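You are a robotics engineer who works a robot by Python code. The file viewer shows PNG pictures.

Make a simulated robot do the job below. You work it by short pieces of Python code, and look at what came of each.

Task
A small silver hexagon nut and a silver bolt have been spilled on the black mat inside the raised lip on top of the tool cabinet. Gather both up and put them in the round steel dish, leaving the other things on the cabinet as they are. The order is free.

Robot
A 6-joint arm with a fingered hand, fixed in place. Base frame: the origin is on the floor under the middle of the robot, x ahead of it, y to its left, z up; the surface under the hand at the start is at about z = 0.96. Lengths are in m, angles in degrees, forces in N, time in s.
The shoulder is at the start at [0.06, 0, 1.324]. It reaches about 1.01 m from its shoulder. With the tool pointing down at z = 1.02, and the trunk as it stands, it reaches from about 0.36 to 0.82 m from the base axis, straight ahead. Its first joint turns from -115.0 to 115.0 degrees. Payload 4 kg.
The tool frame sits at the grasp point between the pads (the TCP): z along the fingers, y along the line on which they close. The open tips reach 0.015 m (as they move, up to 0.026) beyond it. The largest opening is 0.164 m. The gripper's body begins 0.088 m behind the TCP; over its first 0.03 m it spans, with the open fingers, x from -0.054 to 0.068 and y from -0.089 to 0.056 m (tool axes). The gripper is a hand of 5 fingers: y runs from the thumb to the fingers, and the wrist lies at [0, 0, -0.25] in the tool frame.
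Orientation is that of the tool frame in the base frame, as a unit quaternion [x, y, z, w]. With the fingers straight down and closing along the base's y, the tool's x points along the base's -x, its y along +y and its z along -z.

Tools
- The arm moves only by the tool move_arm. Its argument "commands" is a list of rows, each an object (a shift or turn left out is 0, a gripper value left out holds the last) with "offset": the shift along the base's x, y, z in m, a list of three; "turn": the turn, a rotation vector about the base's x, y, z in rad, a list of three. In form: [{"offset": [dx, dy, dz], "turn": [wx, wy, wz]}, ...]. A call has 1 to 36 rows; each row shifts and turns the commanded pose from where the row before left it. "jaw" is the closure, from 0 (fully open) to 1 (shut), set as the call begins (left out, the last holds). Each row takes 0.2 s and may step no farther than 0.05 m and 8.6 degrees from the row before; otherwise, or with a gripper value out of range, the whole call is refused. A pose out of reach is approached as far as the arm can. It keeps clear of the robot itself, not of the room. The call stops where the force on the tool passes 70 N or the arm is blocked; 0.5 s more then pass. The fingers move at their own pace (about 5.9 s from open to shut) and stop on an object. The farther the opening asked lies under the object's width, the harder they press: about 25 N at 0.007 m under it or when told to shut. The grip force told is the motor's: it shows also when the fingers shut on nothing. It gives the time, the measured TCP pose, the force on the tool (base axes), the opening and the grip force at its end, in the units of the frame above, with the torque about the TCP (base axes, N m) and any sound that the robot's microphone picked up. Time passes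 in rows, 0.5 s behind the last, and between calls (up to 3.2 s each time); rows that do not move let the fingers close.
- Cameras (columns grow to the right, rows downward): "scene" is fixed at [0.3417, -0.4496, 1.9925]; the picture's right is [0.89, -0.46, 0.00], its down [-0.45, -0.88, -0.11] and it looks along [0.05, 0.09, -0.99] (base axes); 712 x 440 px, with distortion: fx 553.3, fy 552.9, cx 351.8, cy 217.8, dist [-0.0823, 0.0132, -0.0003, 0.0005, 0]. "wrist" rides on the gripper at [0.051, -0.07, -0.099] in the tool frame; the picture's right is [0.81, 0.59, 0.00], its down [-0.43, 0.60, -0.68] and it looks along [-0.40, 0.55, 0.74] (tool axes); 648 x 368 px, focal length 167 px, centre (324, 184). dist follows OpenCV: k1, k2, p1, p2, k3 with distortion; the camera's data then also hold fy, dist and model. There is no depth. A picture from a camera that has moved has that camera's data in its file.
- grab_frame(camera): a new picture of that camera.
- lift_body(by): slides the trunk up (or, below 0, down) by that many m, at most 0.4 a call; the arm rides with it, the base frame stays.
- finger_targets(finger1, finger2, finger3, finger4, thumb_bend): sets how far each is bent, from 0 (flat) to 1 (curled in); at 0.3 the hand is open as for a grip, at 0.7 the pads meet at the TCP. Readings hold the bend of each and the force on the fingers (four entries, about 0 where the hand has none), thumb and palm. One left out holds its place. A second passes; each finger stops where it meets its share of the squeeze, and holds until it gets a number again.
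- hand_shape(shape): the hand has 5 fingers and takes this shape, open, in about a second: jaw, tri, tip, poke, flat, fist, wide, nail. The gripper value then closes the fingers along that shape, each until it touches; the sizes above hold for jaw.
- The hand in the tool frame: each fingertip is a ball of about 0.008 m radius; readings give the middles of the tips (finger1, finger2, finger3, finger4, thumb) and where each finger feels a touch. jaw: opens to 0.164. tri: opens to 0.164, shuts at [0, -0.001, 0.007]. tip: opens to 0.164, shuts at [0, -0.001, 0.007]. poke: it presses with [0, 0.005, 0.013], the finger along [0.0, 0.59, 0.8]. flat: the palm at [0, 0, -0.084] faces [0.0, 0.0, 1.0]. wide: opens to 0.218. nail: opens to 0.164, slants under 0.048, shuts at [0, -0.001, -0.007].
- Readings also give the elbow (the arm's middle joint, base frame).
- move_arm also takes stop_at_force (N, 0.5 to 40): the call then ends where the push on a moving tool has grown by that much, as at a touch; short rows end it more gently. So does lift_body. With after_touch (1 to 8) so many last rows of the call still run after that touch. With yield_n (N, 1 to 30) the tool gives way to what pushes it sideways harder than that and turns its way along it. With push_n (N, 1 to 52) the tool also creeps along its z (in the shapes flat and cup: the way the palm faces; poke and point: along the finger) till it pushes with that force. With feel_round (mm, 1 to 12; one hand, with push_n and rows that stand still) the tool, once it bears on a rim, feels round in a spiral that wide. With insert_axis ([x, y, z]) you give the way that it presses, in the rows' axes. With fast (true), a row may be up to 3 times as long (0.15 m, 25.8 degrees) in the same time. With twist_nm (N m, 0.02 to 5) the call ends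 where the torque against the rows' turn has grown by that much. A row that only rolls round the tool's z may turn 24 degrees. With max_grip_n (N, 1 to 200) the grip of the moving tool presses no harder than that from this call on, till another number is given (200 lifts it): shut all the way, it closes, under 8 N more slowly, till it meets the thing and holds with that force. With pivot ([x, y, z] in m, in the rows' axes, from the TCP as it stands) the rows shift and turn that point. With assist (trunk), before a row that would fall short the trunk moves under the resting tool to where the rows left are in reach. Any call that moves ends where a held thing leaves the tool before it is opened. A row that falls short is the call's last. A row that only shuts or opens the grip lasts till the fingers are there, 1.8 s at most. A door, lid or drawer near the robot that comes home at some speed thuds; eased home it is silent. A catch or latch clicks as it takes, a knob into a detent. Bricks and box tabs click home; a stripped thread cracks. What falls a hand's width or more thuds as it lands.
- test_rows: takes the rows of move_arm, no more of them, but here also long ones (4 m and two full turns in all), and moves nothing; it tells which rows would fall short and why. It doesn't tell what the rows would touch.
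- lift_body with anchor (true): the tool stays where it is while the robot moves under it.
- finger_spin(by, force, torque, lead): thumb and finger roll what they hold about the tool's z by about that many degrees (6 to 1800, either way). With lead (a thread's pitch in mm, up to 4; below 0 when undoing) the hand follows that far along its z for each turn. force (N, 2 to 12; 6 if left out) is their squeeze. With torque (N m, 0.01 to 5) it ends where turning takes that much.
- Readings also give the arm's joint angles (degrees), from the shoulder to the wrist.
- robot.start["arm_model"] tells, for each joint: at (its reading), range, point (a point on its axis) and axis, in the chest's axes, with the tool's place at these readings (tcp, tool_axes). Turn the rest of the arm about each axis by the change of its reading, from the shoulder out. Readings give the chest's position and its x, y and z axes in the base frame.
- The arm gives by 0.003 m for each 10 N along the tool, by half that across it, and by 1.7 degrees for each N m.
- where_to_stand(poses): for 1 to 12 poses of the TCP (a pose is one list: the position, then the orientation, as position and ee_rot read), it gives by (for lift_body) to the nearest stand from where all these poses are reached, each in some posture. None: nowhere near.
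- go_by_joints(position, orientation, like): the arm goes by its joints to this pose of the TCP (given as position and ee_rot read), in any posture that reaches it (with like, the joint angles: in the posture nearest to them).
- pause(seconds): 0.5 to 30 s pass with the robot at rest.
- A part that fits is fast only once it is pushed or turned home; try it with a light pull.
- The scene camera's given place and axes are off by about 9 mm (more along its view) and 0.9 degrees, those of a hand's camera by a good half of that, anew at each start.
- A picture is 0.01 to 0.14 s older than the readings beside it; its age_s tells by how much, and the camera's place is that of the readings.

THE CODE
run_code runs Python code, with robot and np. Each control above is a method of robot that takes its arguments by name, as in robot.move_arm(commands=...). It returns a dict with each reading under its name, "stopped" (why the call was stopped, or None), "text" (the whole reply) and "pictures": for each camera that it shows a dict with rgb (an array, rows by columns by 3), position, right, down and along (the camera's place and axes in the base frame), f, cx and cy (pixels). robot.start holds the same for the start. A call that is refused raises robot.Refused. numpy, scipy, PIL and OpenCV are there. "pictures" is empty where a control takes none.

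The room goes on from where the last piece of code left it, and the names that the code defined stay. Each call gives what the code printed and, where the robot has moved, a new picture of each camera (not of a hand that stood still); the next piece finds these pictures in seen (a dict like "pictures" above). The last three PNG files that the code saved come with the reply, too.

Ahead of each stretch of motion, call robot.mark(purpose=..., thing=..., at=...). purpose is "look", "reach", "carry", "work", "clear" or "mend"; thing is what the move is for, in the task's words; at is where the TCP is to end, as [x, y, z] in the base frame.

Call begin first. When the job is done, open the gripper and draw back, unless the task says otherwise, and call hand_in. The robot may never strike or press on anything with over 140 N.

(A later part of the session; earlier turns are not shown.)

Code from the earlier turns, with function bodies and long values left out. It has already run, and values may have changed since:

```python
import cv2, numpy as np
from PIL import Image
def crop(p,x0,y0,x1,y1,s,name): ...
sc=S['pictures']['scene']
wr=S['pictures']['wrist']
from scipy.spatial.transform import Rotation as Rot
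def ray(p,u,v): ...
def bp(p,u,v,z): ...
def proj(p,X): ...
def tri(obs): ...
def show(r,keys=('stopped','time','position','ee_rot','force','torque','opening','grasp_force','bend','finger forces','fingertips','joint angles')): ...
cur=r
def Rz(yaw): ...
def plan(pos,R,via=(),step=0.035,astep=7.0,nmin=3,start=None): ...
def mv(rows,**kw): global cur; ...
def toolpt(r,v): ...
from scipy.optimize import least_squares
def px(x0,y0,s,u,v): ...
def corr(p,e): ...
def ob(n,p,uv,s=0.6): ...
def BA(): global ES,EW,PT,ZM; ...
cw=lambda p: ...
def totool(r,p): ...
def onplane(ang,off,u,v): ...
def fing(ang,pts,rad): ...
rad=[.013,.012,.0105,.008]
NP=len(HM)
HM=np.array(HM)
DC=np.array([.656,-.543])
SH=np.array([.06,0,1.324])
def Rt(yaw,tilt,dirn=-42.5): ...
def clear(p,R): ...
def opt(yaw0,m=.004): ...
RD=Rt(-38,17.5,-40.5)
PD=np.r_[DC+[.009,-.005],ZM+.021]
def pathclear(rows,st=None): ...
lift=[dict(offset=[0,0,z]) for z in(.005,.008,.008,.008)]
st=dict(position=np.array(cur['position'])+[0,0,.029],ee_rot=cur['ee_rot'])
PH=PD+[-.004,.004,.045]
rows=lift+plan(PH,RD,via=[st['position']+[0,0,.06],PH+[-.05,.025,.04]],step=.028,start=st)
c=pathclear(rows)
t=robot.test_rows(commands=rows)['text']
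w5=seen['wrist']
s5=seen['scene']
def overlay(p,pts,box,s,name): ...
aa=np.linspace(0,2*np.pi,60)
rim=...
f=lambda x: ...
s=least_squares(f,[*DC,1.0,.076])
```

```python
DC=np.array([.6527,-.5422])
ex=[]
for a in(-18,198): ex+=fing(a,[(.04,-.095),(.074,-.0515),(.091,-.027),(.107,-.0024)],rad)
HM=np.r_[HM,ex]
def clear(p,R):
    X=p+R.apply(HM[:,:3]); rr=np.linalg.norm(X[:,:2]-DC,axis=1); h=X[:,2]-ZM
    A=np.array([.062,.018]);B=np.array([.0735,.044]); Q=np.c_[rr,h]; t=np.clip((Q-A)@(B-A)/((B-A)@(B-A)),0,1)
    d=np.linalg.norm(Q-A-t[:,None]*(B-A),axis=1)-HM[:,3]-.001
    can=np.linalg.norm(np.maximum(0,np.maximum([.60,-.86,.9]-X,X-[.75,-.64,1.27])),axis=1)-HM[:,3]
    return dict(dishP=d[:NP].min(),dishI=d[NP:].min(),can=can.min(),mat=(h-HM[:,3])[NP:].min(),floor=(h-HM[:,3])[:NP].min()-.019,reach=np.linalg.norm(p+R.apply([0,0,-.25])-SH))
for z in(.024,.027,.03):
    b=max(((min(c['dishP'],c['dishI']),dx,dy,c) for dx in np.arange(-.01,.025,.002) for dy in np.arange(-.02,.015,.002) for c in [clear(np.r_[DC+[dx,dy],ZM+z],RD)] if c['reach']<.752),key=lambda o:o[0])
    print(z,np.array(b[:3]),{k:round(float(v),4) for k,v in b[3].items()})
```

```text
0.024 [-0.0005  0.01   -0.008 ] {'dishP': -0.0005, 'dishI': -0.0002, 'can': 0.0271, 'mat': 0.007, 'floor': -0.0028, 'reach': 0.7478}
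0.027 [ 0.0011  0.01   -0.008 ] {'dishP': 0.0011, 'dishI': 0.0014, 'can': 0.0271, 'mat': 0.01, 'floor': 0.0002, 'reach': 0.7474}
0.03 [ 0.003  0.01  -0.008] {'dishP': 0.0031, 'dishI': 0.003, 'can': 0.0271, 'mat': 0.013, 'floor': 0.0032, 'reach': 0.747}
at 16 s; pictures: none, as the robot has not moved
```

```python
PD=np.r_[DC+[.01,-.008],ZM+.030]
robot.mark(purpose='carry',thing='silver bolt',at=PD.tolist())
mv(plan(PD,RD,step=.008),stop_at_force=2.5)
if not cur['stopped']:
    robot.mark(purpose='clear',thing='silver bolt',at=PD.tolist())
    mv([dict(offset=[0,0,0])],jaw=0.87)
```

```text
time: 18.1
position: [0.6627, -0.55, 0.9908]
ee_rot: [0.889, 0.43, 0.06, 0.141]
force: [-1.7, 0.2, -1.1]
torque: [-0.01, -0.01, -0.01]
opening: 0.0074
grasp_force: 4.4
shape: nail
bend: [0.15, 0.73, 0.73, 0.15, 0.63]
finger forces: [0.0, 4.0, 3.6, 0.0, 4.3, 0.0]
fingertips: [[0.1023, -0.033, -0.0024], [0.0074, 0.0101, -0.0065], [-0.0065, 0.0099, -0.0076], [-0.1015, -0.033, -0.0024], [0.0003, -0.0104, -0.0066]]
touch: [-, [0.0054, 0.0046, -0.0024], [-0.0053, 0.0049, -0.0034], -, [0.0003, -0.0054, -0.0045]]
joint angles: [42.5, 77.7, 0.0, 36.6, 0.6, 48.0, -4.6]
elbow: [0.3195, -0.2414, 1.3592]
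joints allow a turn about the tool's z of: [170.0, -160.0]
trunk travel left (down, up): [-0.852, 0.138]
chest position: [0.0032, -0.0018, 1.3251]
chest axes: [[1.0, 0.0, -0.0019], [0.0, 1.0, 0.0013], [0.0019, -0.0013, 1.0]]
time: 19.6
position: [0.6627, -0.5499, 0.991]
ee_rot: [0.889, 0.43, 0.06, 0.141]
force: [0.0, -0.8, -0.3]
mean force: [-0.09, 0.13, -0.39]
torque: [0.01, -0.02, 0.03]
opening: 0.0208
grasp_force: 0.1
shape: nail
bend: [0.07, 0.71, 0.71, 0.06, 0.59]
finger forces: [0.0, 0.0, 0.0, 0.0, 0.0, 0.0]
fingertips: [[0.109, -0.0358, -0.0082], [0.0107, 0.0152, -0.0074], [-0.011, 0.0149, -0.0066], [-0.1095, -0.0362, -0.0078], [-0.0006, -0.0181, -0.0066]]
joint angles: [42.5, 77.7, 0.0, 36.6, 0.6, 48.0, -4.6]
elbow: [0.3195, -0.2414, 1.3592]
joints allow a turn about the tool's z of: [170.0, -160.0]
trunk travel left (down, up): [-0.852, 0.138]
chest position: [0.0031, -0.0017, 1.3251]
chest axes: [[1.0, 0.0, -0.0018], [0.0, 1.0, 0.0012], [0.0018, -0.0012, 1.0]]
at 20 s; pictures: scene, wrist
```

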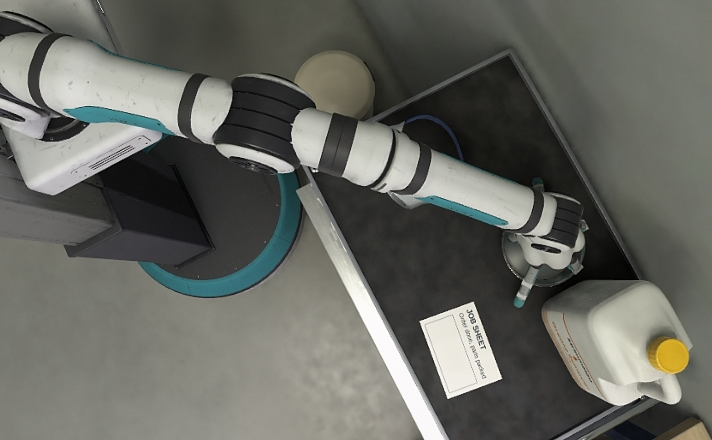

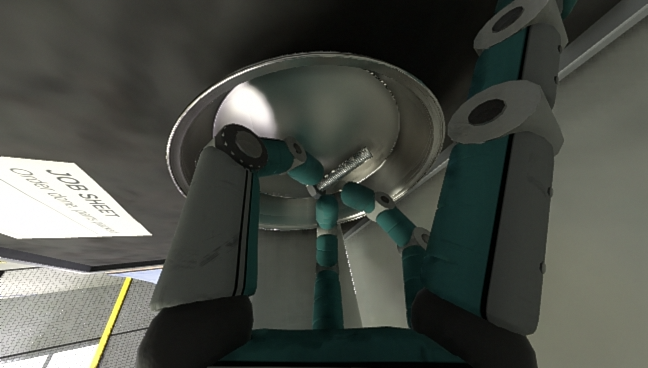

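```python
N0=PT['nut'].copy()
p0=np.array(cur['position']); PN=np.array([N0[0],N0[1],1.05])
rows=plan(PN,Rz(-55),via=[p0+[-.015,.015,.14],p0+[-.08,.08,.13],PN+[.03,-.03,.07]])
c=pathclear(rows); t=robot.test_rows(commands=rows)['text']; print(len(rows),c,t)
print(p0+np.cumsum([w['offset'] for w in rows],axis=0))
if t.startswith('every') and c['can']>.015 and min(c['dishP'],c['dishI'])>.002:
    robot.mark(purpose='reach',thing='silver hexagon nut',at=[N0[0],N0[1],.983])
    mv(rows)
```

```text
20 {'dishP': 0.0106, 'dishI': 0.0093, 'can': 0.0283, 'mat': 0.0229, 'floor': 0.0131, 'reach': 0.7447} every row is in reach
fingertips at the last pose, as now bent (base frame): [[0.425, -0.135, 1.056], [0.374, -0.232, 1.056], [0.356, -0.245, 1.056], [0.246, -0.26, 1.057], [0.346, -0.212, 1.056]]
[[ 0.6616 -0.5488  1.0004]
 [ 0.659  -0.5462  1.0164]
 [ 0.6541 -0.5413  1.0363]
 [ 0.6456 -0.5326  1.0576]
 [ 0.6322 -0.5188  1.0771]
 [ 0.6144 -0.5002  1.0918]
 [ 0.5938 -0.4786  1.1015]
 [ 0.5716 -0.4553  1.1073]
 [ 0.5487 -0.431   1.1102]
 [ 0.5254 -0.4062  1.111 ]
 [ 0.5021 -0.3814  1.11  ]
 [ 0.4792 -0.357   1.1077]
 [ 0.457  -0.3332  1.104 ]
 [ 0.4358 -0.3105  1.0992]
 [ 0.4159 -0.2893  1.0932]
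 [ 0.3978 -0.27    1.086 ]
 [ 0.382  -0.2532  1.0775]
 [ 0.3692 -0.2396  1.0677]
 [ 0.3603 -0.2304  1.0575]
 [ 0.3562 -0.2262  1.05  ]]
time: 24.1
position: [0.3552, -0.2253, 1.0517]
ee_rot: [0.953, 0.303, 0.0, -0.003]
force: [-1.5, -0.8, -0.1]
torque: [0.0, 0.0, 0.01]
opening: 0.0209
grasp_force: 0.1
shape: nail
bend: [0.0, 0.71, 0.71, 0.0, 0.59]
finger forces: [0.0, 0.0, 0.0, 0.0, 0.1, 0.1]
fingertips: [[0.1136, -0.0365, -0.0108], [0.0107, 0.0152, -0.0074], [-0.011, 0.0149, -0.0066], [-0.1123, -0.0369, -0.011], [-0.0006, -0.0181, -0.0066]]
joint angles: [37.4, 19.3, 0.0, 133.6, 0.4, 27.3, 16.9]
elbow: [0.1831, -0.0949, 1.6434]
joints allow a turn about the tool's z of: [150.0, -190.0]
trunk travel left (down, up): [-0.852, 0.138]
chest position: [0.0008, 0.0005, 1.3246]
chest axes: [[1.0, 0.0, -0.0008], [0.0, 1.0, 0.0], [0.0008, 0.0, 1.0]]
at 24 s; pictures: scene, wrist
```

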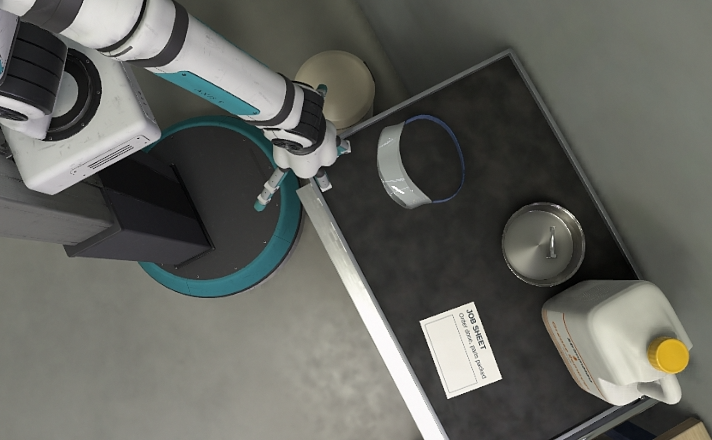

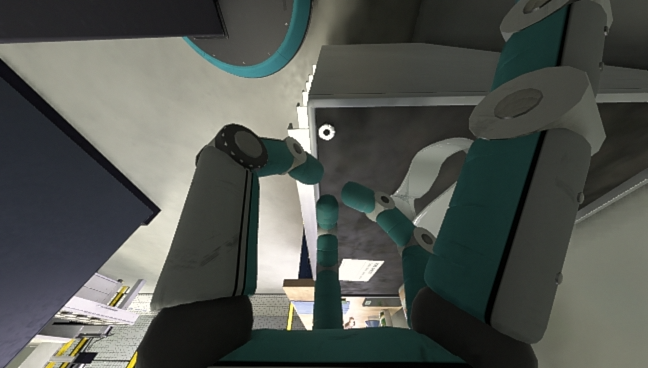

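```python
w6=seen['wrist']; r6=cur; s6=seen['scene']
overlay(w6,[PT['nut'],PT['cin']],(295,85,365,155),14,'a.png')
crop(w6,280,80,500,300,5,'b.png')
crop(s6,360,100,480,220,8,'c.png')
```

```text
at 24 s; pictures: a.png, b.png, c.png
```

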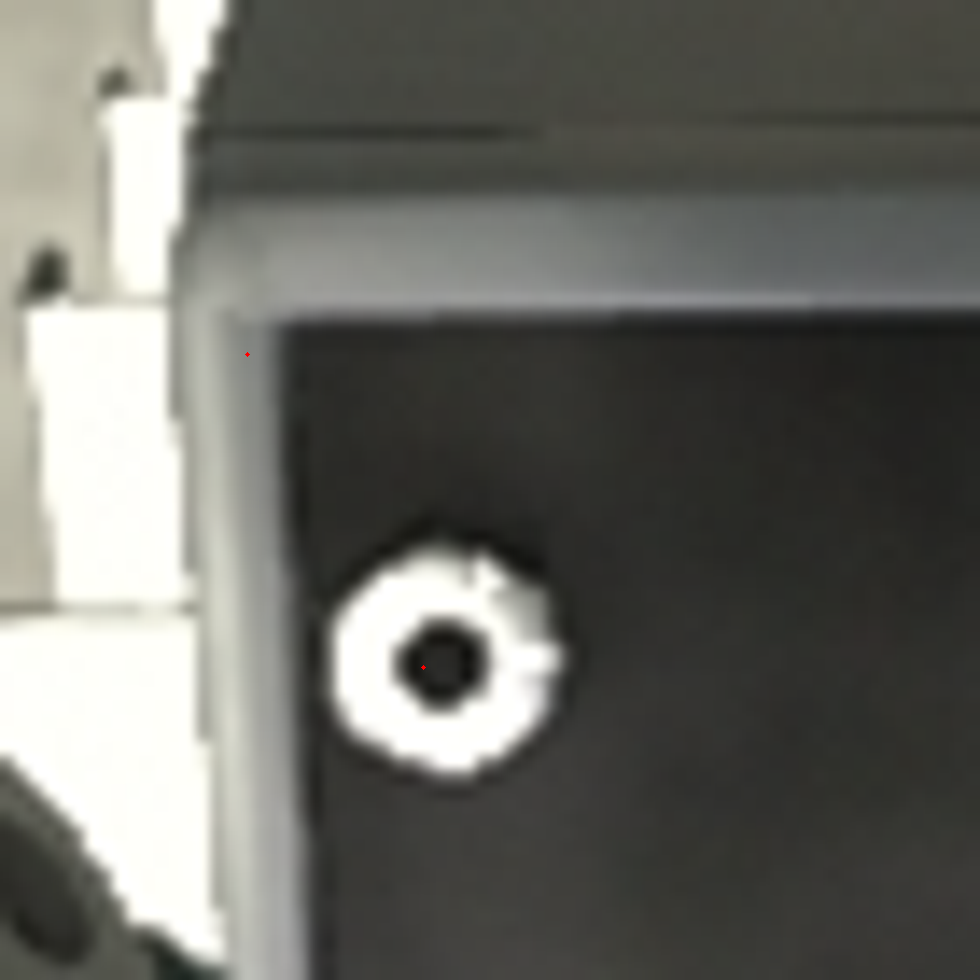

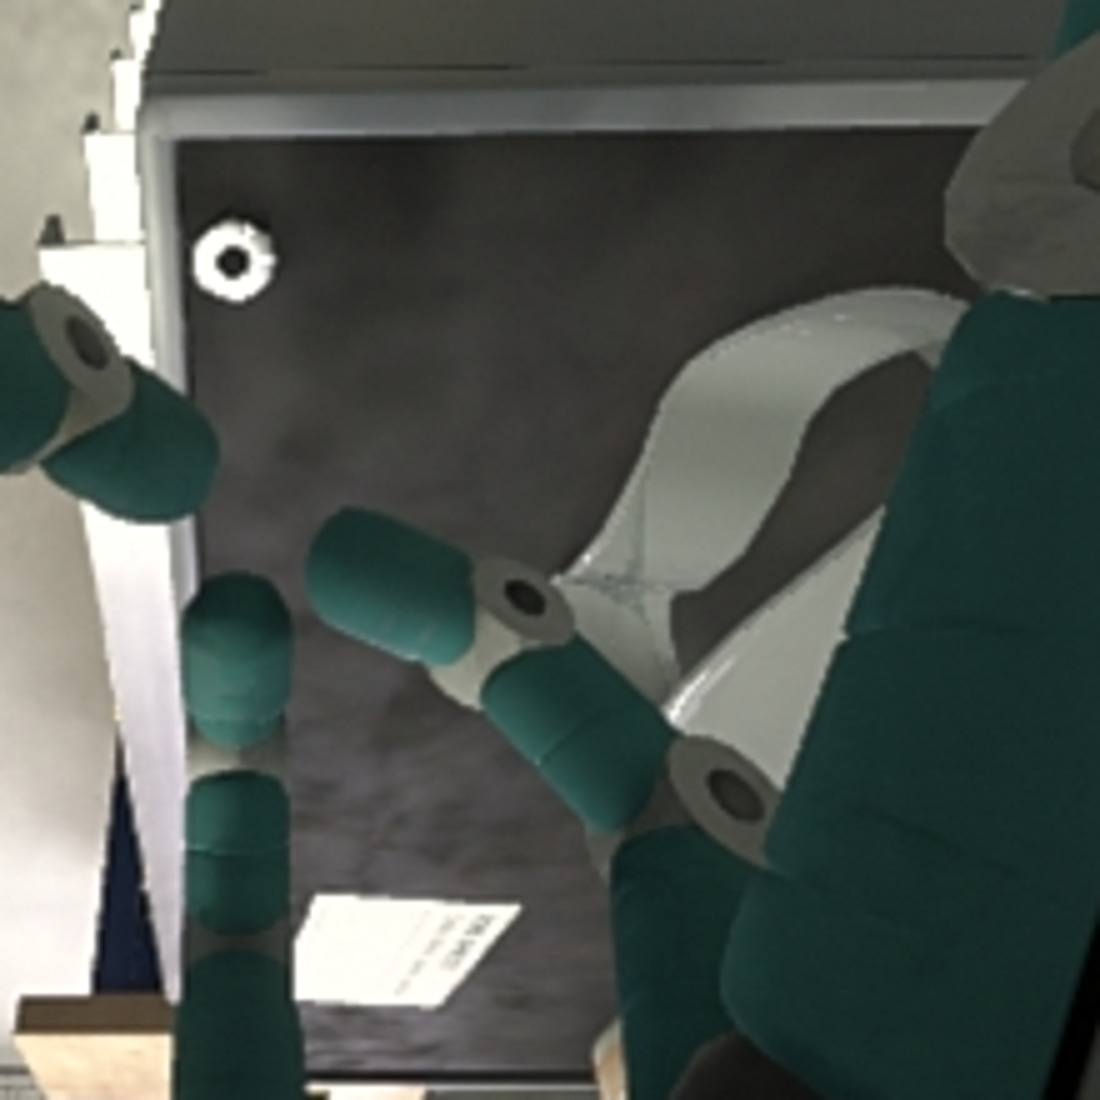

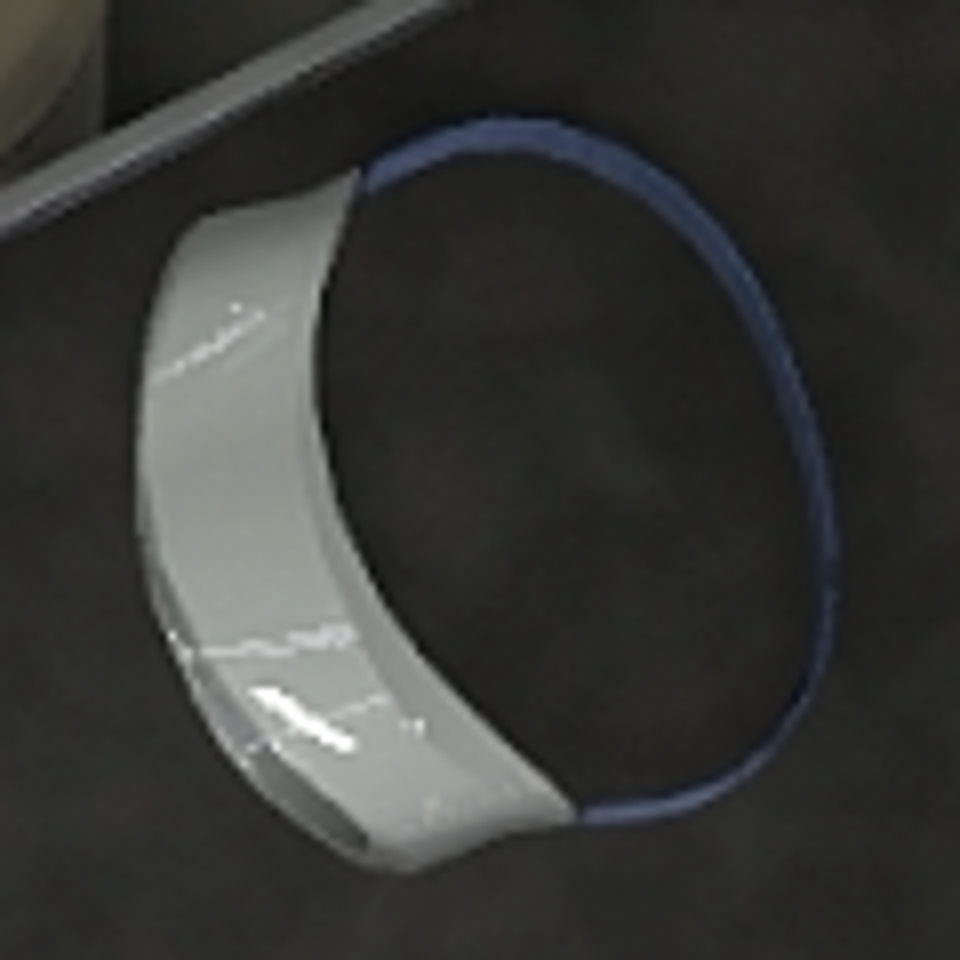

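```python
ob('nut',w6,px(295,85,14,443,665),.4); ob('cin',w6,px(295,85,14,240,320),1.0)
BA()
print('gog',[bp(cw(s6),*px(360,100,8,*uv),ZM+.05) for uv in[(200,218),(145,370),(137,520),(190,690),(280,810),(400,870)]])
print('nut edge',[bp(cw(w6),*px(295,85,14,*uv),ZM+.007)-PT['nut'] for uv in[(328,660),(565,660),(455,778),(440,545),(335,615),(345,728),(550,600),(550,715),(395,665),(492,665)]])
print('lip foot',[bp(cw(w6),*px(295,85,14,*uv),ZM) for uv in[(278,325),(300,660),(315,940)]])
cur=robot.hand_shape(shape='poke'); print(cur['text'])
```

```text
ES [-0.0033 -0.0043  0.0145 -0.0028 -0.0162  0.0033] 
EW [-0.0001 -0.0023  0.0073 -0.0036 -0.0058 -0.0031] [0.0007 0.0007 0.0012 0.0031 0.0032 0.0039] 
z 0.960519322072066 0.0005460908468614538 cost 14.323953064419017
box1 [ 0.3964 -0.5827  0.9609] [0.0008 0.0006 0.0007]
box2 [ 0.4497 -0.5859  0.9612] [0.0009 0.0006 0.0007]
cfar [ 0.7908 -0.1916  0.9732] [0.0034 0.0026 0.0046]
cin [ 0.344  -0.1993  0.9707] [0.0009 0.0009 0.0022]
cin2 [ 0.348  -0.8598  0.9707] [0.002  0.0038 0.0021]
dish [ 0.6525 -0.5416  0.979 ] [0.0008 0.0014 0.0024]
h2 [ 0.3065 -0.8198  0.929 ] [0.0018 0.0038 0.0026]
handle [ 0.3029 -0.2346  0.8986] [0.0022 0.0048 0.0224]
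head [ 0.4131 -0.5586  0.9677] [0.001  0.0008 0.0011]
nut [ 0.3574 -0.2261  0.9687] [0.0006 0.0008 0.0014]
sh1 [ 0.3897 -0.5726  0.9609] [0.0008 0.0006 0.0007]
sh3 [ 0.3806 -0.7216  0.9611] [0.0013 0.0012 0.0007]
strap1 [ 0.5041 -0.3877  1.0504] [0.0152 0.0061 0.082 ]
tip [ 0.3972 -0.5071  0.965 ] [0.0009 0.0006 0.0011]
[-0.6 -0.7  1.5 -0.2 -1.3  0.3 -0.  -0.8  1.8 -0.6 -1.  -0.5  0.   0.6
 -0.1 -0.4  0.4 -0.5  0.2  0.2  0.2 -0.5 -0.  -0.9  0.3 -0.1 -0.  -0.1
 -0.   0.5 -0.1  0.1  0.8  0.8 -0.2 -0.1 -0.6 -0.4  0.  -0.  -0.2 -0.3
  0.9  0.7  0.   0.  -0.2 -0.  -0.8 -1.3 -0.6 -0.6 -0.2  0.5  0.   0.1
 -0.1 -0.4 -0.1  0.  -0.1  0.2  0.2 -0.3 -0.  -0.1 -0.5  0.2  0.4  0.8
 -0.4  0.1  0.4 -0.   0.4  0.5 -0.1 -0.   0.   0.   0.  -0.5  0.   0.6
  0.2  0.9 -0.5  0.2 -0.  -0.8  0.7 -0.4 -0.2 -0.2 -1.2 -0.2 -0.   0.
  0.8  0.4 -1.1 -0.3  0.1  0.1  0.5  0.2 -0.8 -0.3 -0.3  0.3 -0.8]
gog [array([ 0.5005, -0.2276,  1.0105]), array([ 0.4734, -0.2527,  1.0105]), array([ 0.4561, -0.2821,  1.0105]), array([ 0.4488, -0.3214,  1.0105]), array([ 0.4539, -0.3543,  1.0105]), array([ 0.4712, -0.3782,  1.0105])]
nut edge [array([-0.009 , -0.    , -0.0012]), array([ 0.0099, -0.0002, -0.0012]), array([ 0.0011, -0.0104, -0.0012]), array([ 0.    ,  0.0092, -0.0012]), array([-0.0083,  0.0037, -0.0012]), array([-0.0078, -0.0059, -0.0012]), array([ 0.0086,  0.0047, -0.0012]), array([ 0.0088, -0.0049, -0.0012]), array([-0.0036, -0.0005, -0.0012]), array([ 0.0041, -0.0006, -0.0012])]
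lip foot [array([ 0.3454, -0.2028,  0.9605]), array([ 0.3458, -0.2294,  0.9605]), array([ 0.3459, -0.2562,  0.9605])]
time: 25.7
position: [0.3557, -0.2245, 1.0498]
ee_rot: [0.953, 0.303, 0.0, -0.002]
force: [-0.1, -0.2, -0.2]
torque: [-0.01, -0.03, -0.01]
opening: 0.0
grasp_force: 0.1
shape: poke
bend: [0.76, 0.76, 0.75, 0.75, 0.84]
finger forces: [0.0, 0.0, 0.0, 0.1, 0.1, 0.1]
fingertips: [[0.0234, -0.0083, -0.031], [0.0143, 0.019, -0.0302], [-0.015, 0.0215, -0.0295], [-0.0244, -0.0076, -0.0299], [-0.0005, 0.0033, 0.0043]]
joint angles: [37.5, 19.3, 0.0, 133.7, 0.4, 27.2, 16.8]
elbow: [0.1831, -0.0949, 1.6434]
trunk travel left (down, up): [-0.852, 0.138]
chest position: [0.0007, 0.0005, 1.3246]
chest axes: [[1.0, 0.0, -0.0008], [0.0, 1.0, 0.0], [0.0008, 0.0, 1.0]]
at 26 s; pictures: scene, wrist
```

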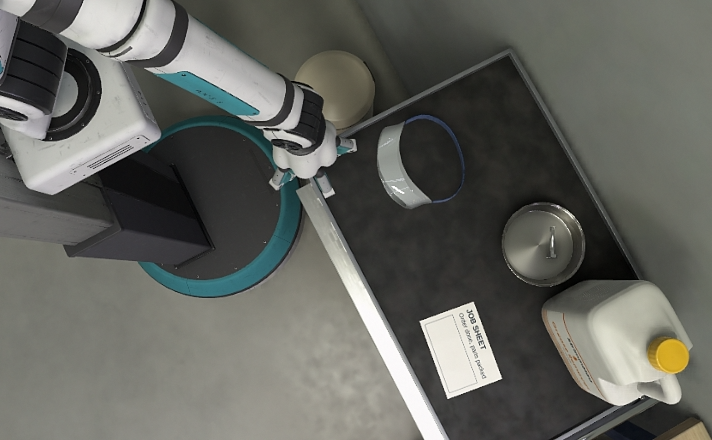

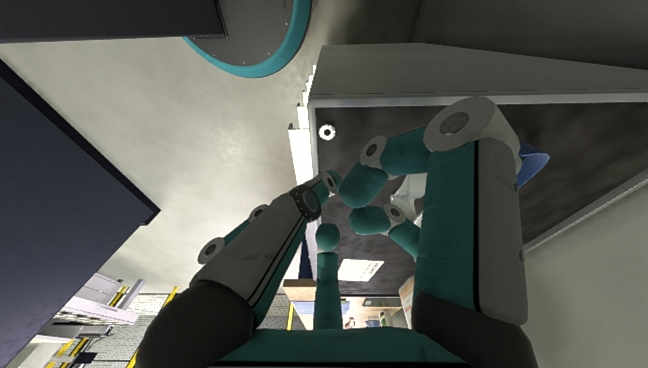

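```python
w7=seen['wrist']; r7=cur
wt=totool(r7,cw(w7)); print('f1',[onplane(-18,.011,*uv) for uv in[(453,122),(371,149)]],'th',[onplane(-90,.011,*uv) for uv in[(310,200),(330,183)]])
HN=[]
for a in(54,126,-90): HN+=fing(a,[(.04,-.095),(.058,-.044),(.036,-.02),(.015,-.0065)],[.013,.012,.0105,.007])+fing(a,[(.04,-.095),(.066,-.048),(.044,-.022),(.023,-.0065)],[.013,.012,.0105,.007])
nP=len(HN)
for a in(-18,198): HN+=fing(a,[(.04,-.095),(.074,-.0515),(.091,-.027),(.107,-.0024)],rad)+fing(a,[(.04,-.095),(.077,-.054),(.097,-.031),(.119,-.011)],rad)
HN=np.array(HN)
HP=np.array(sum([fing(a,[(.04,-.095),(.072,-.052),(.05,-.033),(.025,-.03)],rad) for a in(-18,54,126,198)],[]))
G=np.array([(.5005,-.2276),(.4734,-.2527),(.4561,-.2821),(.4488,-.3214),(.4539,-.3543),(.4712,-.3782)])
G=np.concatenate([np.linspace(G[i],G[i+1],15) for i in range(5)])
def boxd(X,lo,hi): return np.linalg.norm(np.maximum(0,np.maximum(np.array(lo)-X,X-np.array(hi))),axis=1)
def cl2(H,p,R):
    X=p+R.apply(H[:,:3])
    lip=np.minimum(boxd(X,[.337,-.87,.5],[.3458,-.193,ZM+.012]),boxd(X,[.337,-.2005,.5],[.79,-.191,ZM+.012]))-H[:,3]
    g=np.linalg.norm(X[:,None,:2]-G[None],axis=2).min(1)-H[:,3]
    return lip,g.min()
out=[]
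for yaw in range(-70,-20,5):
  for x in np.arange(.366,.396,.002):
    for y in np.arange(-.27,-.23,.002):
        l,g=cl2(HN,np.array([x,y,ZM]),Rz(yaw)); _,gp=cl2(HP,np.array([x,y,.979])-Rz(yaw).apply([0,.004,0]),Rz(yaw))
        out.append([min(l.min(),g-.004,gp-.002),yaw,x,y,l[:nP].min(),l[nP:].min(),g,gp])
out=np.array(out)
for yaw in range(-70,-20,5):
    o=out[out[:,1]==yaw]; print(o[np.argmax(o[:,0])])
```

```text
f1 [array([ 0.0707, -0.0506]), array([ 0.0474, -0.0326])] th [array([ 0.0257, -0.045 ]), array([ 0.0098, -0.0202])]
[ -0.0009 -70.       0.366   -0.244   -0.0008  -0.0009   0.023    0.0196]
[  0.0013 -65.       0.372   -0.248    0.0018   0.0013   0.0143   0.011 ]
[  0.0025 -60.       0.378   -0.248    0.0032   0.0064   0.0072   0.0045]
[  0.0029 -55.       0.38    -0.246    0.0029   0.0125   0.0072   0.005 ]
[  0.0023 -50.       0.382   -0.246    0.0023   0.0163   0.0069   0.0049]
[  0.003  -45.       0.386   -0.242    0.003    0.0228   0.0074   0.0056]
[  0.0032 -40.       0.39    -0.24     0.004    0.0179   0.0072   0.0059]
[  0.0048 -35.       0.394   -0.238    0.0052   0.0108   0.0088   0.0087]
[  0.0046 -30.       0.396   -0.242    0.0052   0.0046   0.0089   0.0092]
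[  0.0013 -25.       0.392   -0.258    0.0013   0.003    0.006    0.0056]
at 26 s; pictures: none, as the robot has not moved
```

```python
N0=PT['nut'].copy(); RN=Rz(-35)
pp=np.array([N0[0],N0[1],.993])-RN.apply([0,.004,0])
robot.mark(purpose='reach',thing='silver hexagon nut',at=[pp[0],pp[1],.979])
mv(plan(pp,RN,step=.02))
print(toolpt(cur,cur['fingertips'][4]))
```

```text
time: 27.6
position: [0.3535, -0.2244, 0.9925]
ee_rot: [0.888, 0.459, 0.003, 0.0]
force: [0.0, -0.9, 0.4]
torque: [-0.01, 0.0, -0.04]
opening: 0.0
grasp_force: 0.0
shape: poke
bend: [0.76, 0.75, 0.76, 0.75, 0.83]
finger forces: [0.1, 0.0, 0.0, 0.1, 0.0, 0.0]
fingertips: [[0.0257, -0.0075, -0.032], [0.016, 0.0227, -0.0321], [-0.0156, 0.0212, -0.032], [-0.0258, -0.0075, -0.0305], [0.0004, 0.0004, 0.0061]]
joint angles: [37.7, 28.7, 0.0, 132.9, 0.8, 18.1, -3.1]
elbow: [0.2206, -0.1252, 1.6144]
joints allow a turn about the tool's z of: [170.0, -170.0]
trunk travel left (down, up): [-0.852, 0.138]
chest position: [0.0009, 0.0004, 1.3246]
chest axes: [[1.0, 0.0, -0.0009], [0.0, 1.0, 0.0001], [0.0009, -0.0001, 1.0]]
[ 0.3541 -0.2243  0.9864]
at 28 s; pictures: scene, wrist
```

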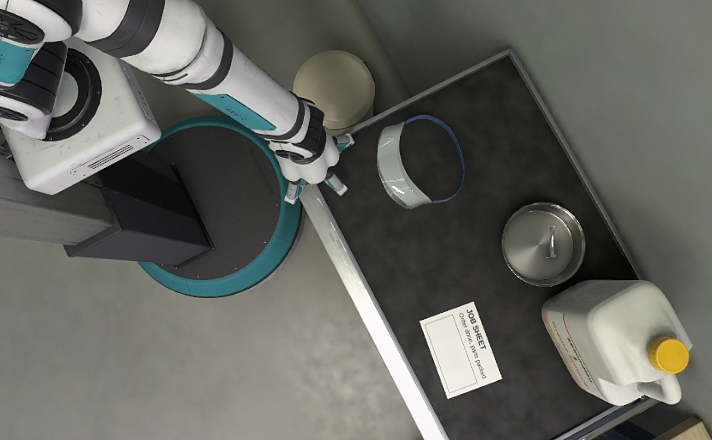

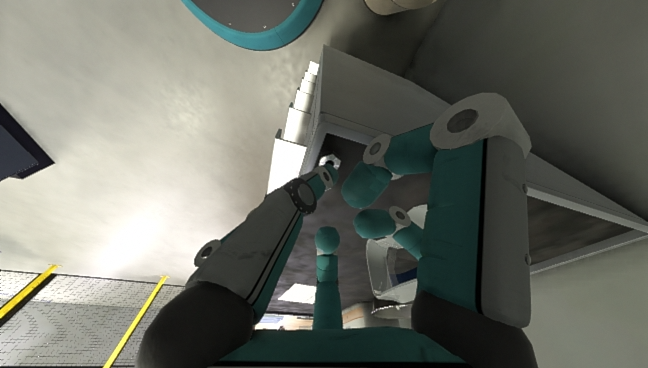

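```python
w8=seen['wrist']; r8=cur
overlay(w8,[N0,toolpt(cur,cur['fingertips'][4])]+[N0+[.0085*np.cos(a),.0085*np.sin(a),0] for a in aa[::3]],(300,135,360,195),16,'a.png')
```

```text
at 28 s; pictures: a.png
```

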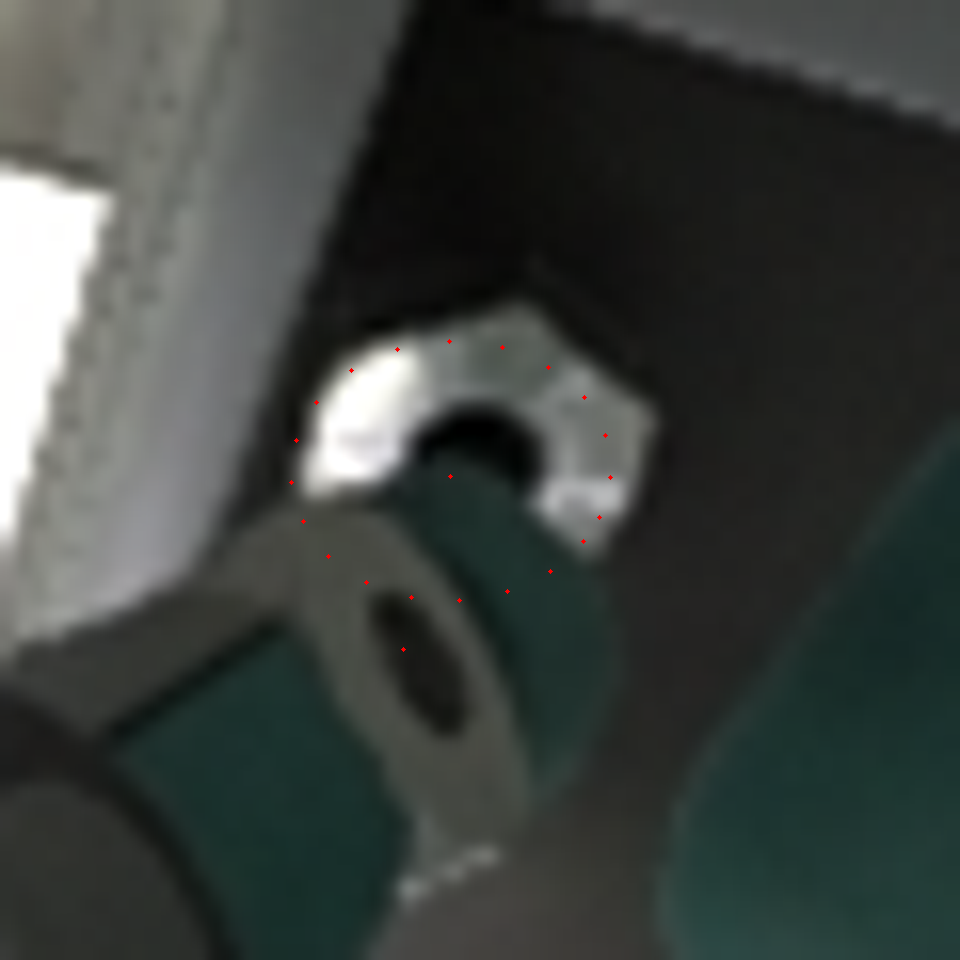

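```python
rows=[dict(offset=[.0014,-.0011,-.004]),dict(offset=[.0011,-.0009,-.003])]+[dict(offset=[0,0,-.0012])]*9
mv(rows,stop_at_force=2.0)
print(toolpt(cur,cur['fingertips'][4]))
```

```text
time: 29.3
position: [0.355, -0.2274, 0.9844]
ee_rot: [0.888, 0.459, 0.003, 0.0]
force: [0.2, -0.2, -0.3]
torque: [0.01, -0.01, -0.03]
opening: 0.0
grasp_force: 0.1
shape: poke
bend: [0.76, 0.75, 0.76, 0.75, 0.83]
finger forces: [0.1, 0.0, 0.0, 0.0, 0.1, 0.0]
fingertips: [[0.0257, -0.0075, -0.032], [0.016, 0.0227, -0.0321], [-0.0156, 0.0212, -0.032], [-0.0258, -0.0075, -0.0305], [0.0004, 0.0004, 0.0061]]
joint angles: [37.8, 30.5, 0.0, 132.0, 0.8, 17.3, -3.2]
elbow: [0.227, -0.1282, 1.6065]
joints allow a turn about the tool's z of: [170.0, -170.0]
trunk travel left (down, up): [-0.852, 0.138]
chest position: [0.0009, 0.0004, 1.3246]
chest axes: [[1.0, 0.0, -0.0009], [0.0, 1.0, 0.0002], [0.0009, -0.0002, 1.0]]
stopped in row 6: the force on the tool changed by as much as was asked; the commanded pose now lies on the row's line, as far along as the tool got
[ 0.3556 -0.2273  0.9783]
at 29 s; pictures: scene, wrist
```

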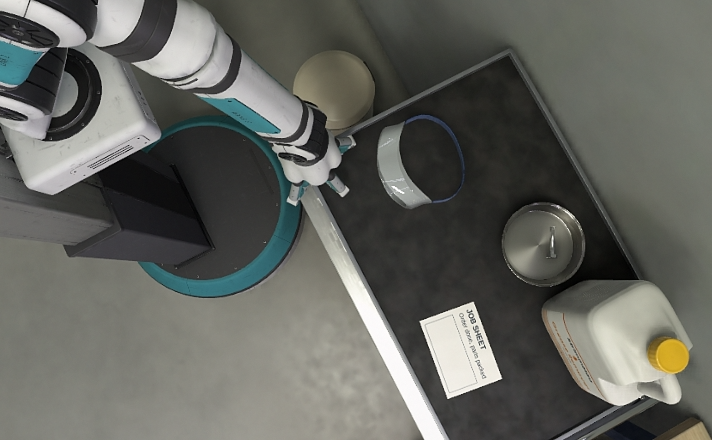

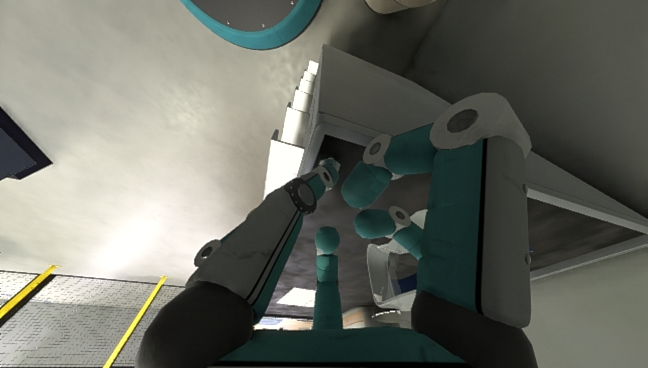

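```python
w9=seen['wrist']; r9=cur
overlay(w9,[N0,toolpt(cur,cur['fingertips'][4])]+[N0+[.0085*np.cos(a),.0085*np.sin(a),0] for a in aa[::3]],(300,135,360,195),16,'a.png')
for uv in[(525,303),(655,412),(345,352),(600,555)]: print(bp(cw(w8),*px(300,135,16,*uv),.9687),bp(cw(w8),*px(300,135,16,*uv),.9705))
```

```text
[ 0.3574 -0.2148  0.9687] [ 0.3569 -0.2137  0.9705]
[ 0.3662 -0.2188  0.9687] [ 0.3656 -0.2177  0.9705]
[ 0.3497 -0.2205  0.9687] [ 0.3493 -0.2193  0.9705]
[ 0.3669 -0.2285  0.9687] [ 0.3663 -0.2272  0.9705]
at 29 s; pictures: a.png
```

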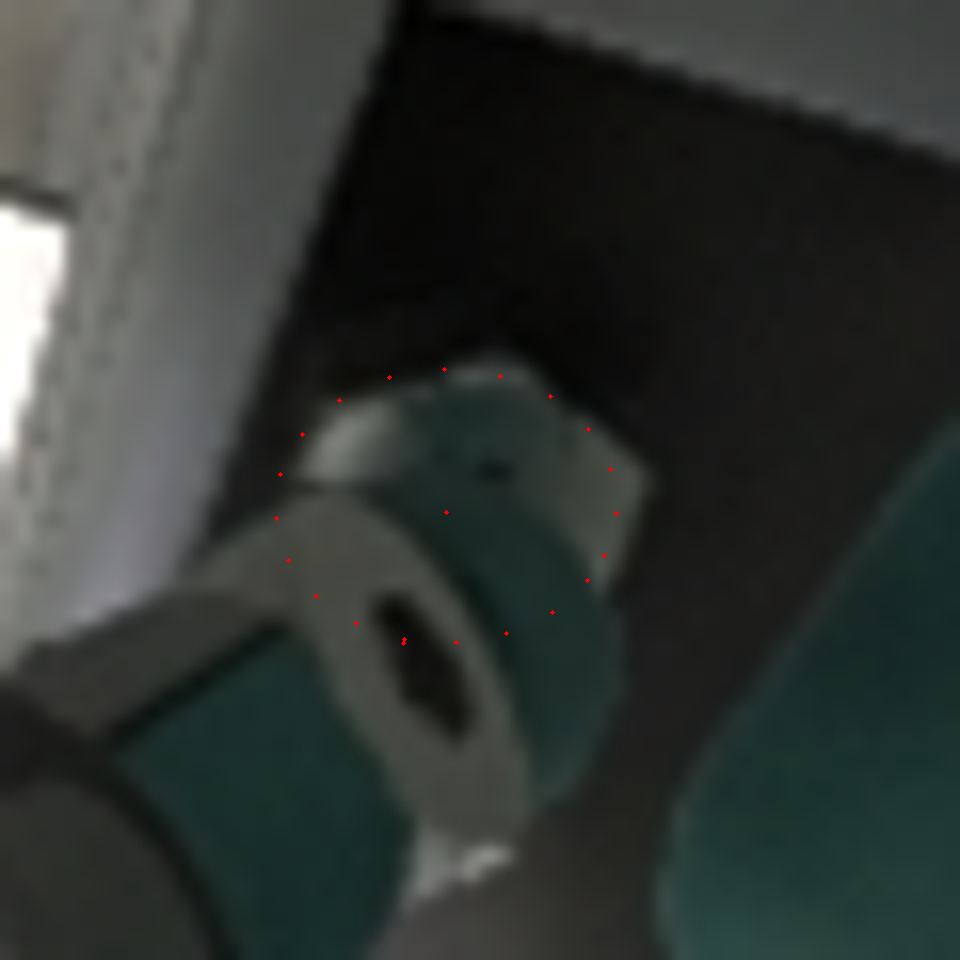

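```python
robot.mark(purpose='work',thing='silver hexagon nut',at=[.392,-.240,.982])
mv([dict(offset=[.0007,.0008,-.001])]+[dict(offset=[0,0,0])]*2,push_n=2.5)
print(toolpt(cur,cur['fingertips'][4]))
```

```text
time: 30.0
position: [0.3567, -0.2272, 0.9824]
ee_rot: [0.888, 0.459, 0.003, 0.0]
force: [-1.0, 0.1, 2.5]
mean force: [-0.52, 0.02, 3.46]
torque: [-0.03, 0.03, -0.03]
opening: 0.0
grasp_force: 0.1
shape: poke
bend: [0.76, 0.75, 0.76, 0.75, 0.84]
finger forces: [0.1, 0.1, 0.1, 0.1, 3.2, 0.0]
fingertips: [[0.0257, -0.0075, -0.032], [0.016, 0.0227, -0.0321], [-0.0156, 0.0212, -0.032], [-0.0258, -0.0075, -0.0305], [0.0004, 0.0006, 0.0059]]
touch: [-, -, -, -, [-0.0033, 0.0002, 0.0149]]
joint angles: [37.7, 30.7, 0.0, 131.8, 0.7, 17.3, -3.1]
elbow: [0.2283, -0.1331, 1.604]
joints allow a turn about the tool's z of: [170.0, -170.0]
trunk travel left (down, up): [-0.852, 0.138]
chest position: [0.0006, 0.0005, 1.3247]
chest axes: [[1.0, 0.0, -0.0007], [0.0, 1.0, 0.0], [0.0007, 0.0, 1.0]]
[ 0.3575 -0.2272  0.9765]
at 30 s; pictures: scene, wrist
```

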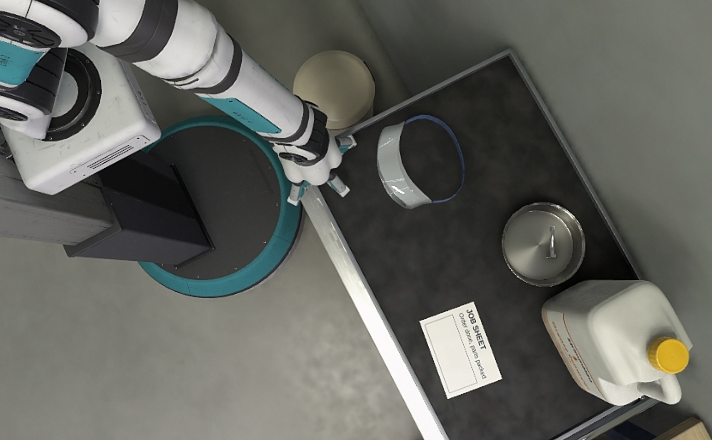

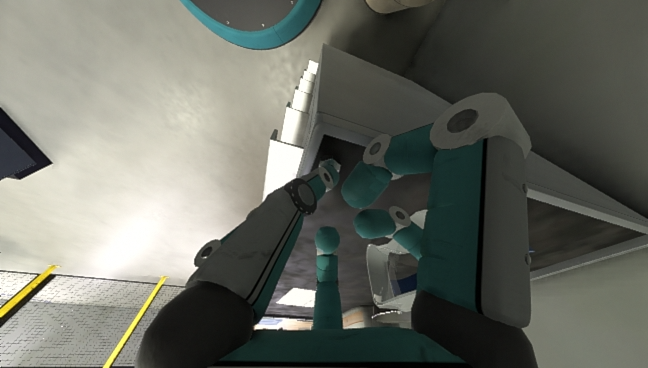

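```python
w_=np.sin(np.pi*(np.arange(10)+.5)/10)**.5; w_/=w_.sum()
rows=[dict(offset=[.0355*k,-.0125*k,0]) for k in w_]
try: mv(rows,push_n=2.5,insert_axis=[0,0,-1])
except robot.Refused as e:
    print(e); mv(rows,push_n=2.5)
print(toolpt(cur,cur['fingertips'][4]))
w10=robot.grab_frame(camera='wrist')['pictures']['wrist']
crop(w10,280,115,380,215,10,'a.png')
```

```text
time: 32.5
position: [0.3924, -0.2394, 0.9838]
ee_rot: [0.888, 0.46, 0.002, 0.0]
force: [-0.5, -0.6, 3.1]
torque: [0.04, 0.04, -0.01]
opening: 0.0
grasp_force: 0.1
shape: poke
bend: [0.76, 0.75, 0.76, 0.75, 0.83]
finger forces: [0.0, 0.1, 0.0, 0.0, 2.9, 0.1]
fingertips: [[0.0257, -0.0075, -0.032], [0.016, 0.0227, -0.0321], [-0.0156, 0.0212, -0.032], [-0.0258, -0.0075, -0.0305], [0.0004, 0.0006, 0.0059]]
touch: [-, -, -, -, [0.0007, 0.001, 0.0153]]
joint angles: [36.0, 33.4, 0.0, 125.5, 0.4, 20.9, -1.1]
elbow: [0.2443, -0.1354, 1.5983]
joints allow a turn about the tool's z of: [170.0, -170.0]
trunk travel left (down, up): [-0.852, 0.138]
chest position: [0.0009, 0.0004, 1.3247]
chest axes: [[1.0, 0.0, -0.0009], [0.0, 1.0, 0.0001], [0.0009, -0.0001, 1.0]]
[ 0.3931 -0.2394  0.9779]
at 32 s; pictures: scene, wrist, a.png
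```

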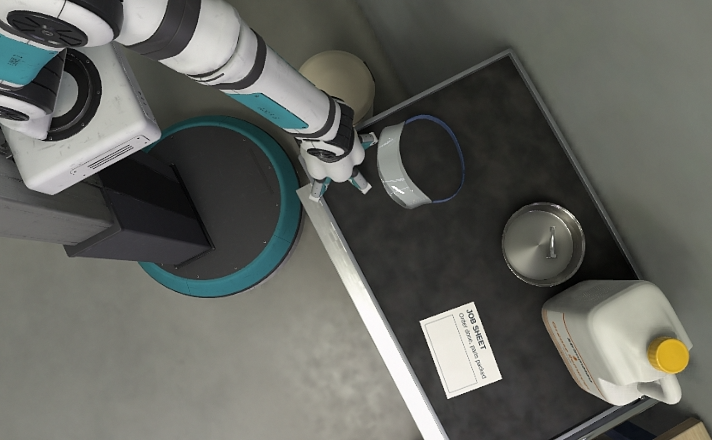

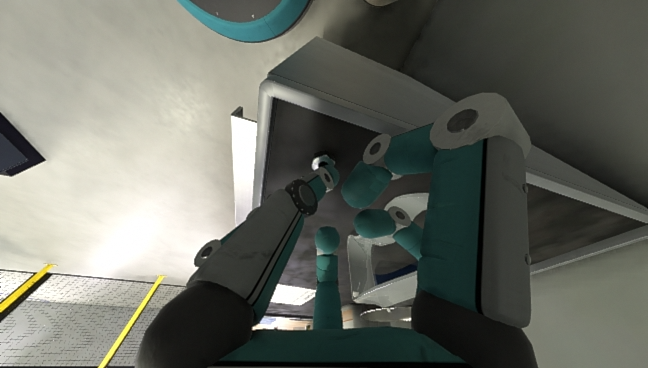

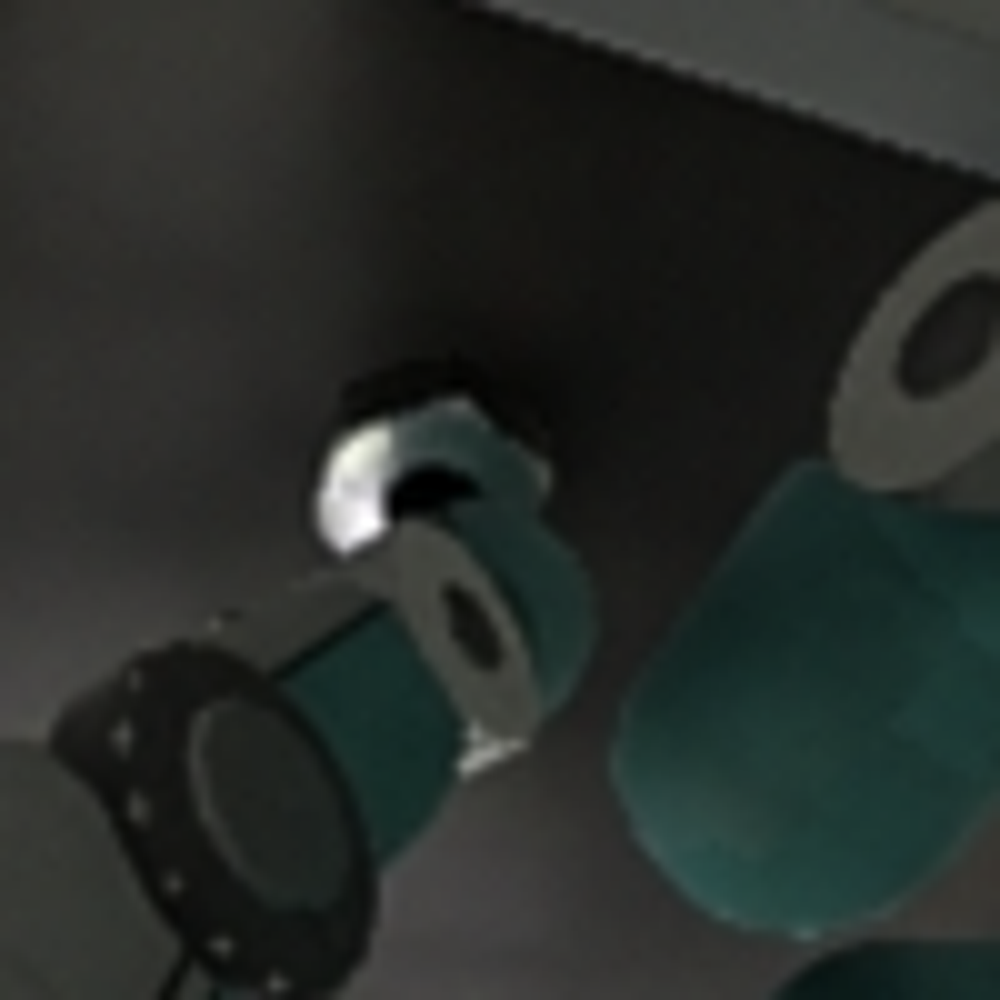

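```python
N1=bp(cw(w10),*px(280,115,10,435,503),.969); print(N1)
for yaw in range(-55,-25,3):
    l,g=cl2(HN,np.array([N1[0],N1[1],ZM]),Rz(yaw)); print(yaw,np.array([l[:nP].min(),l[nP:].min(),g]))
for uv in[(353,303),(348,237),(380,305)]:
    o,d=ray(cw(w10),*uv); print([o+d*(y-o[1])/d[1] for y in(-.28,-.32,-.35)])
crop(w10,320,170,450,330,6,'a.png')
```

```text
[ 0.3898 -0.2368  0.969 ]
-55 [-0.002   0.0203  0.0035]
-52 [-0.0013  0.0225  0.0042]
-49 [-0.0005  0.0235  0.0052]
-46 [0.0003 0.0219 0.0063]
-43 [0.0013 0.0201 0.0076]
-40 [0.0023 0.0182 0.0091]
-37 [0.0028 0.0159 0.011 ]
-34 [0.002  0.0135 0.0134]
-31 [0.0013 0.011  0.016 ]
-28 [0.0007 0.008  0.0188]
[array([ 0.4254, -0.28  ,  1.0484]), array([ 0.4457, -0.32  ,  1.0391]), array([ 0.4609, -0.35  ,  1.0321])]
[array([ 0.4271, -0.28  ,  1.001 ]), array([ 0.448 , -0.32  ,  0.9757]), array([ 0.4636, -0.35  ,  0.9566])]
[array([ 0.4455, -0.28  ,  1.0481]), array([ 0.4726, -0.32  ,  1.0387]), array([ 0.493 , -0.35  ,  1.0317])]
at 32 s; pictures: a.png
```

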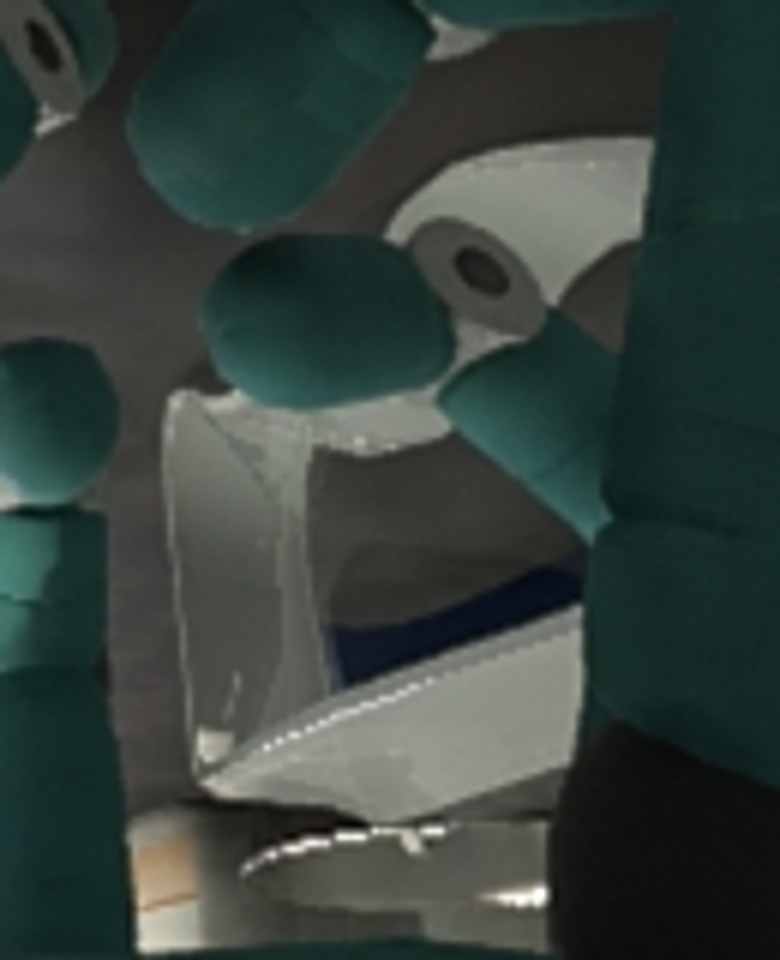

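```python
RN=Rz(-37.5)
pt=np.array([N1[0],N1[1],1.072])
robot.mark(purpose='clear',thing='silver hexagon nut',at=pt.tolist())
mv(plan(pt,RN,via=[np.array(cur['position'])+[0,0,.05]],step=.025))
robot.mark(purpose='reach',thing='silver hexagon nut',at=[N1[0],N1[1],.961])
cur=robot.hand_shape(shape='nail'); print(cur['fingertips'],cur['position'])
dz=np.r_[[.0008]*11,.002,.004,.007,.010,.012,.012,.009,.005,.002]
mv([dict(offset=[0,0,-d]) for d in dz],jaw=0.82)
```

```text
time: 33.8
position: [0.39, -0.2379, 1.0695]
ee_rot: [0.897, 0.441, 0.0, 0.0]
force: [0.0, -0.6, 0.3]
torque: [-0.02, 0.01, -0.04]
opening: 0.0
grasp_force: 0.0
shape: poke
bend: [0.76, 0.75, 0.76, 0.75, 0.8]
finger forces: [0.1, 0.0, 0.0, 0.1, 0.0, 0.0]
fingertips: [[0.0257, -0.0075, -0.032], [0.016, 0.0227, -0.0321], [-0.0156, 0.0212, -0.032], [-0.0258, -0.0075, -0.0305], [-0.0001, 0.0002, 0.0077]]
joint angles: [35.7, 20.0, 0.0, 127.9, 0.0, 32.0, 1.8]
elbow: [0.1862, -0.0923, 1.643]
joints allow a turn about the tool's z of: [170.0, -170.0]
trunk travel left (down, up): [-0.852, 0.138]
chest position: [0.0007, 0.0007, 1.3246]
chest axes: [[1.0, 0.0, -0.0007], [0.0, 1.0, -0.0001], [0.0007, 0.0001, 1.0]]
[[0.1105, -0.036, -0.008], [0.0525, 0.072, 0.0074], [-0.0518, 0.071, 0.0069], [-0.1073, -0.0352, -0.0066], [-0.0008, -0.0848, 0.0092]] [0.39, -0.2381, 1.0691]
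time: 41.6
position: [0.3895, -0.2369, 0.9985]
ee_rot: [0.897, 0.442, -0.001, -0.001]
force: [-0.6, 0.3, 0.4]
torque: [0.02, 0.01, 0.03]
opening: 0.0299
grasp_force: 0.1
shape: nail
bend: [0.0, 0.69, 0.69, 0.0, 0.57]
finger forces: [0.1, 0.1, 0.0, 0.0, 0.0, 0.0]
fingertips: [[0.1105, -0.036, -0.008], [0.0133, 0.0185, -0.0078], [-0.013, 0.0175, -0.0074], [-0.1108, -0.0354, -0.0095], [0.0005, -0.0234, -0.0069]]
joint angles: [35.8, 30.8, 0.0, 126.6, 0.0, 22.6, 1.7]
elbow: [0.2344, -0.1252, 1.6116]
joints allow a turn about the tool's z of: [170.0, -170.0]
trunk travel left (down, up): [-0.852, 0.138]
chest position: [0.0011, 0.0004, 1.3246]
chest axes: [[1.0, 0.0, -0.001], [0.0, 1.0, 0.0002], [0.001, -0.0002, 1.0]]
at 42 s; pictures: scene, wrist
```

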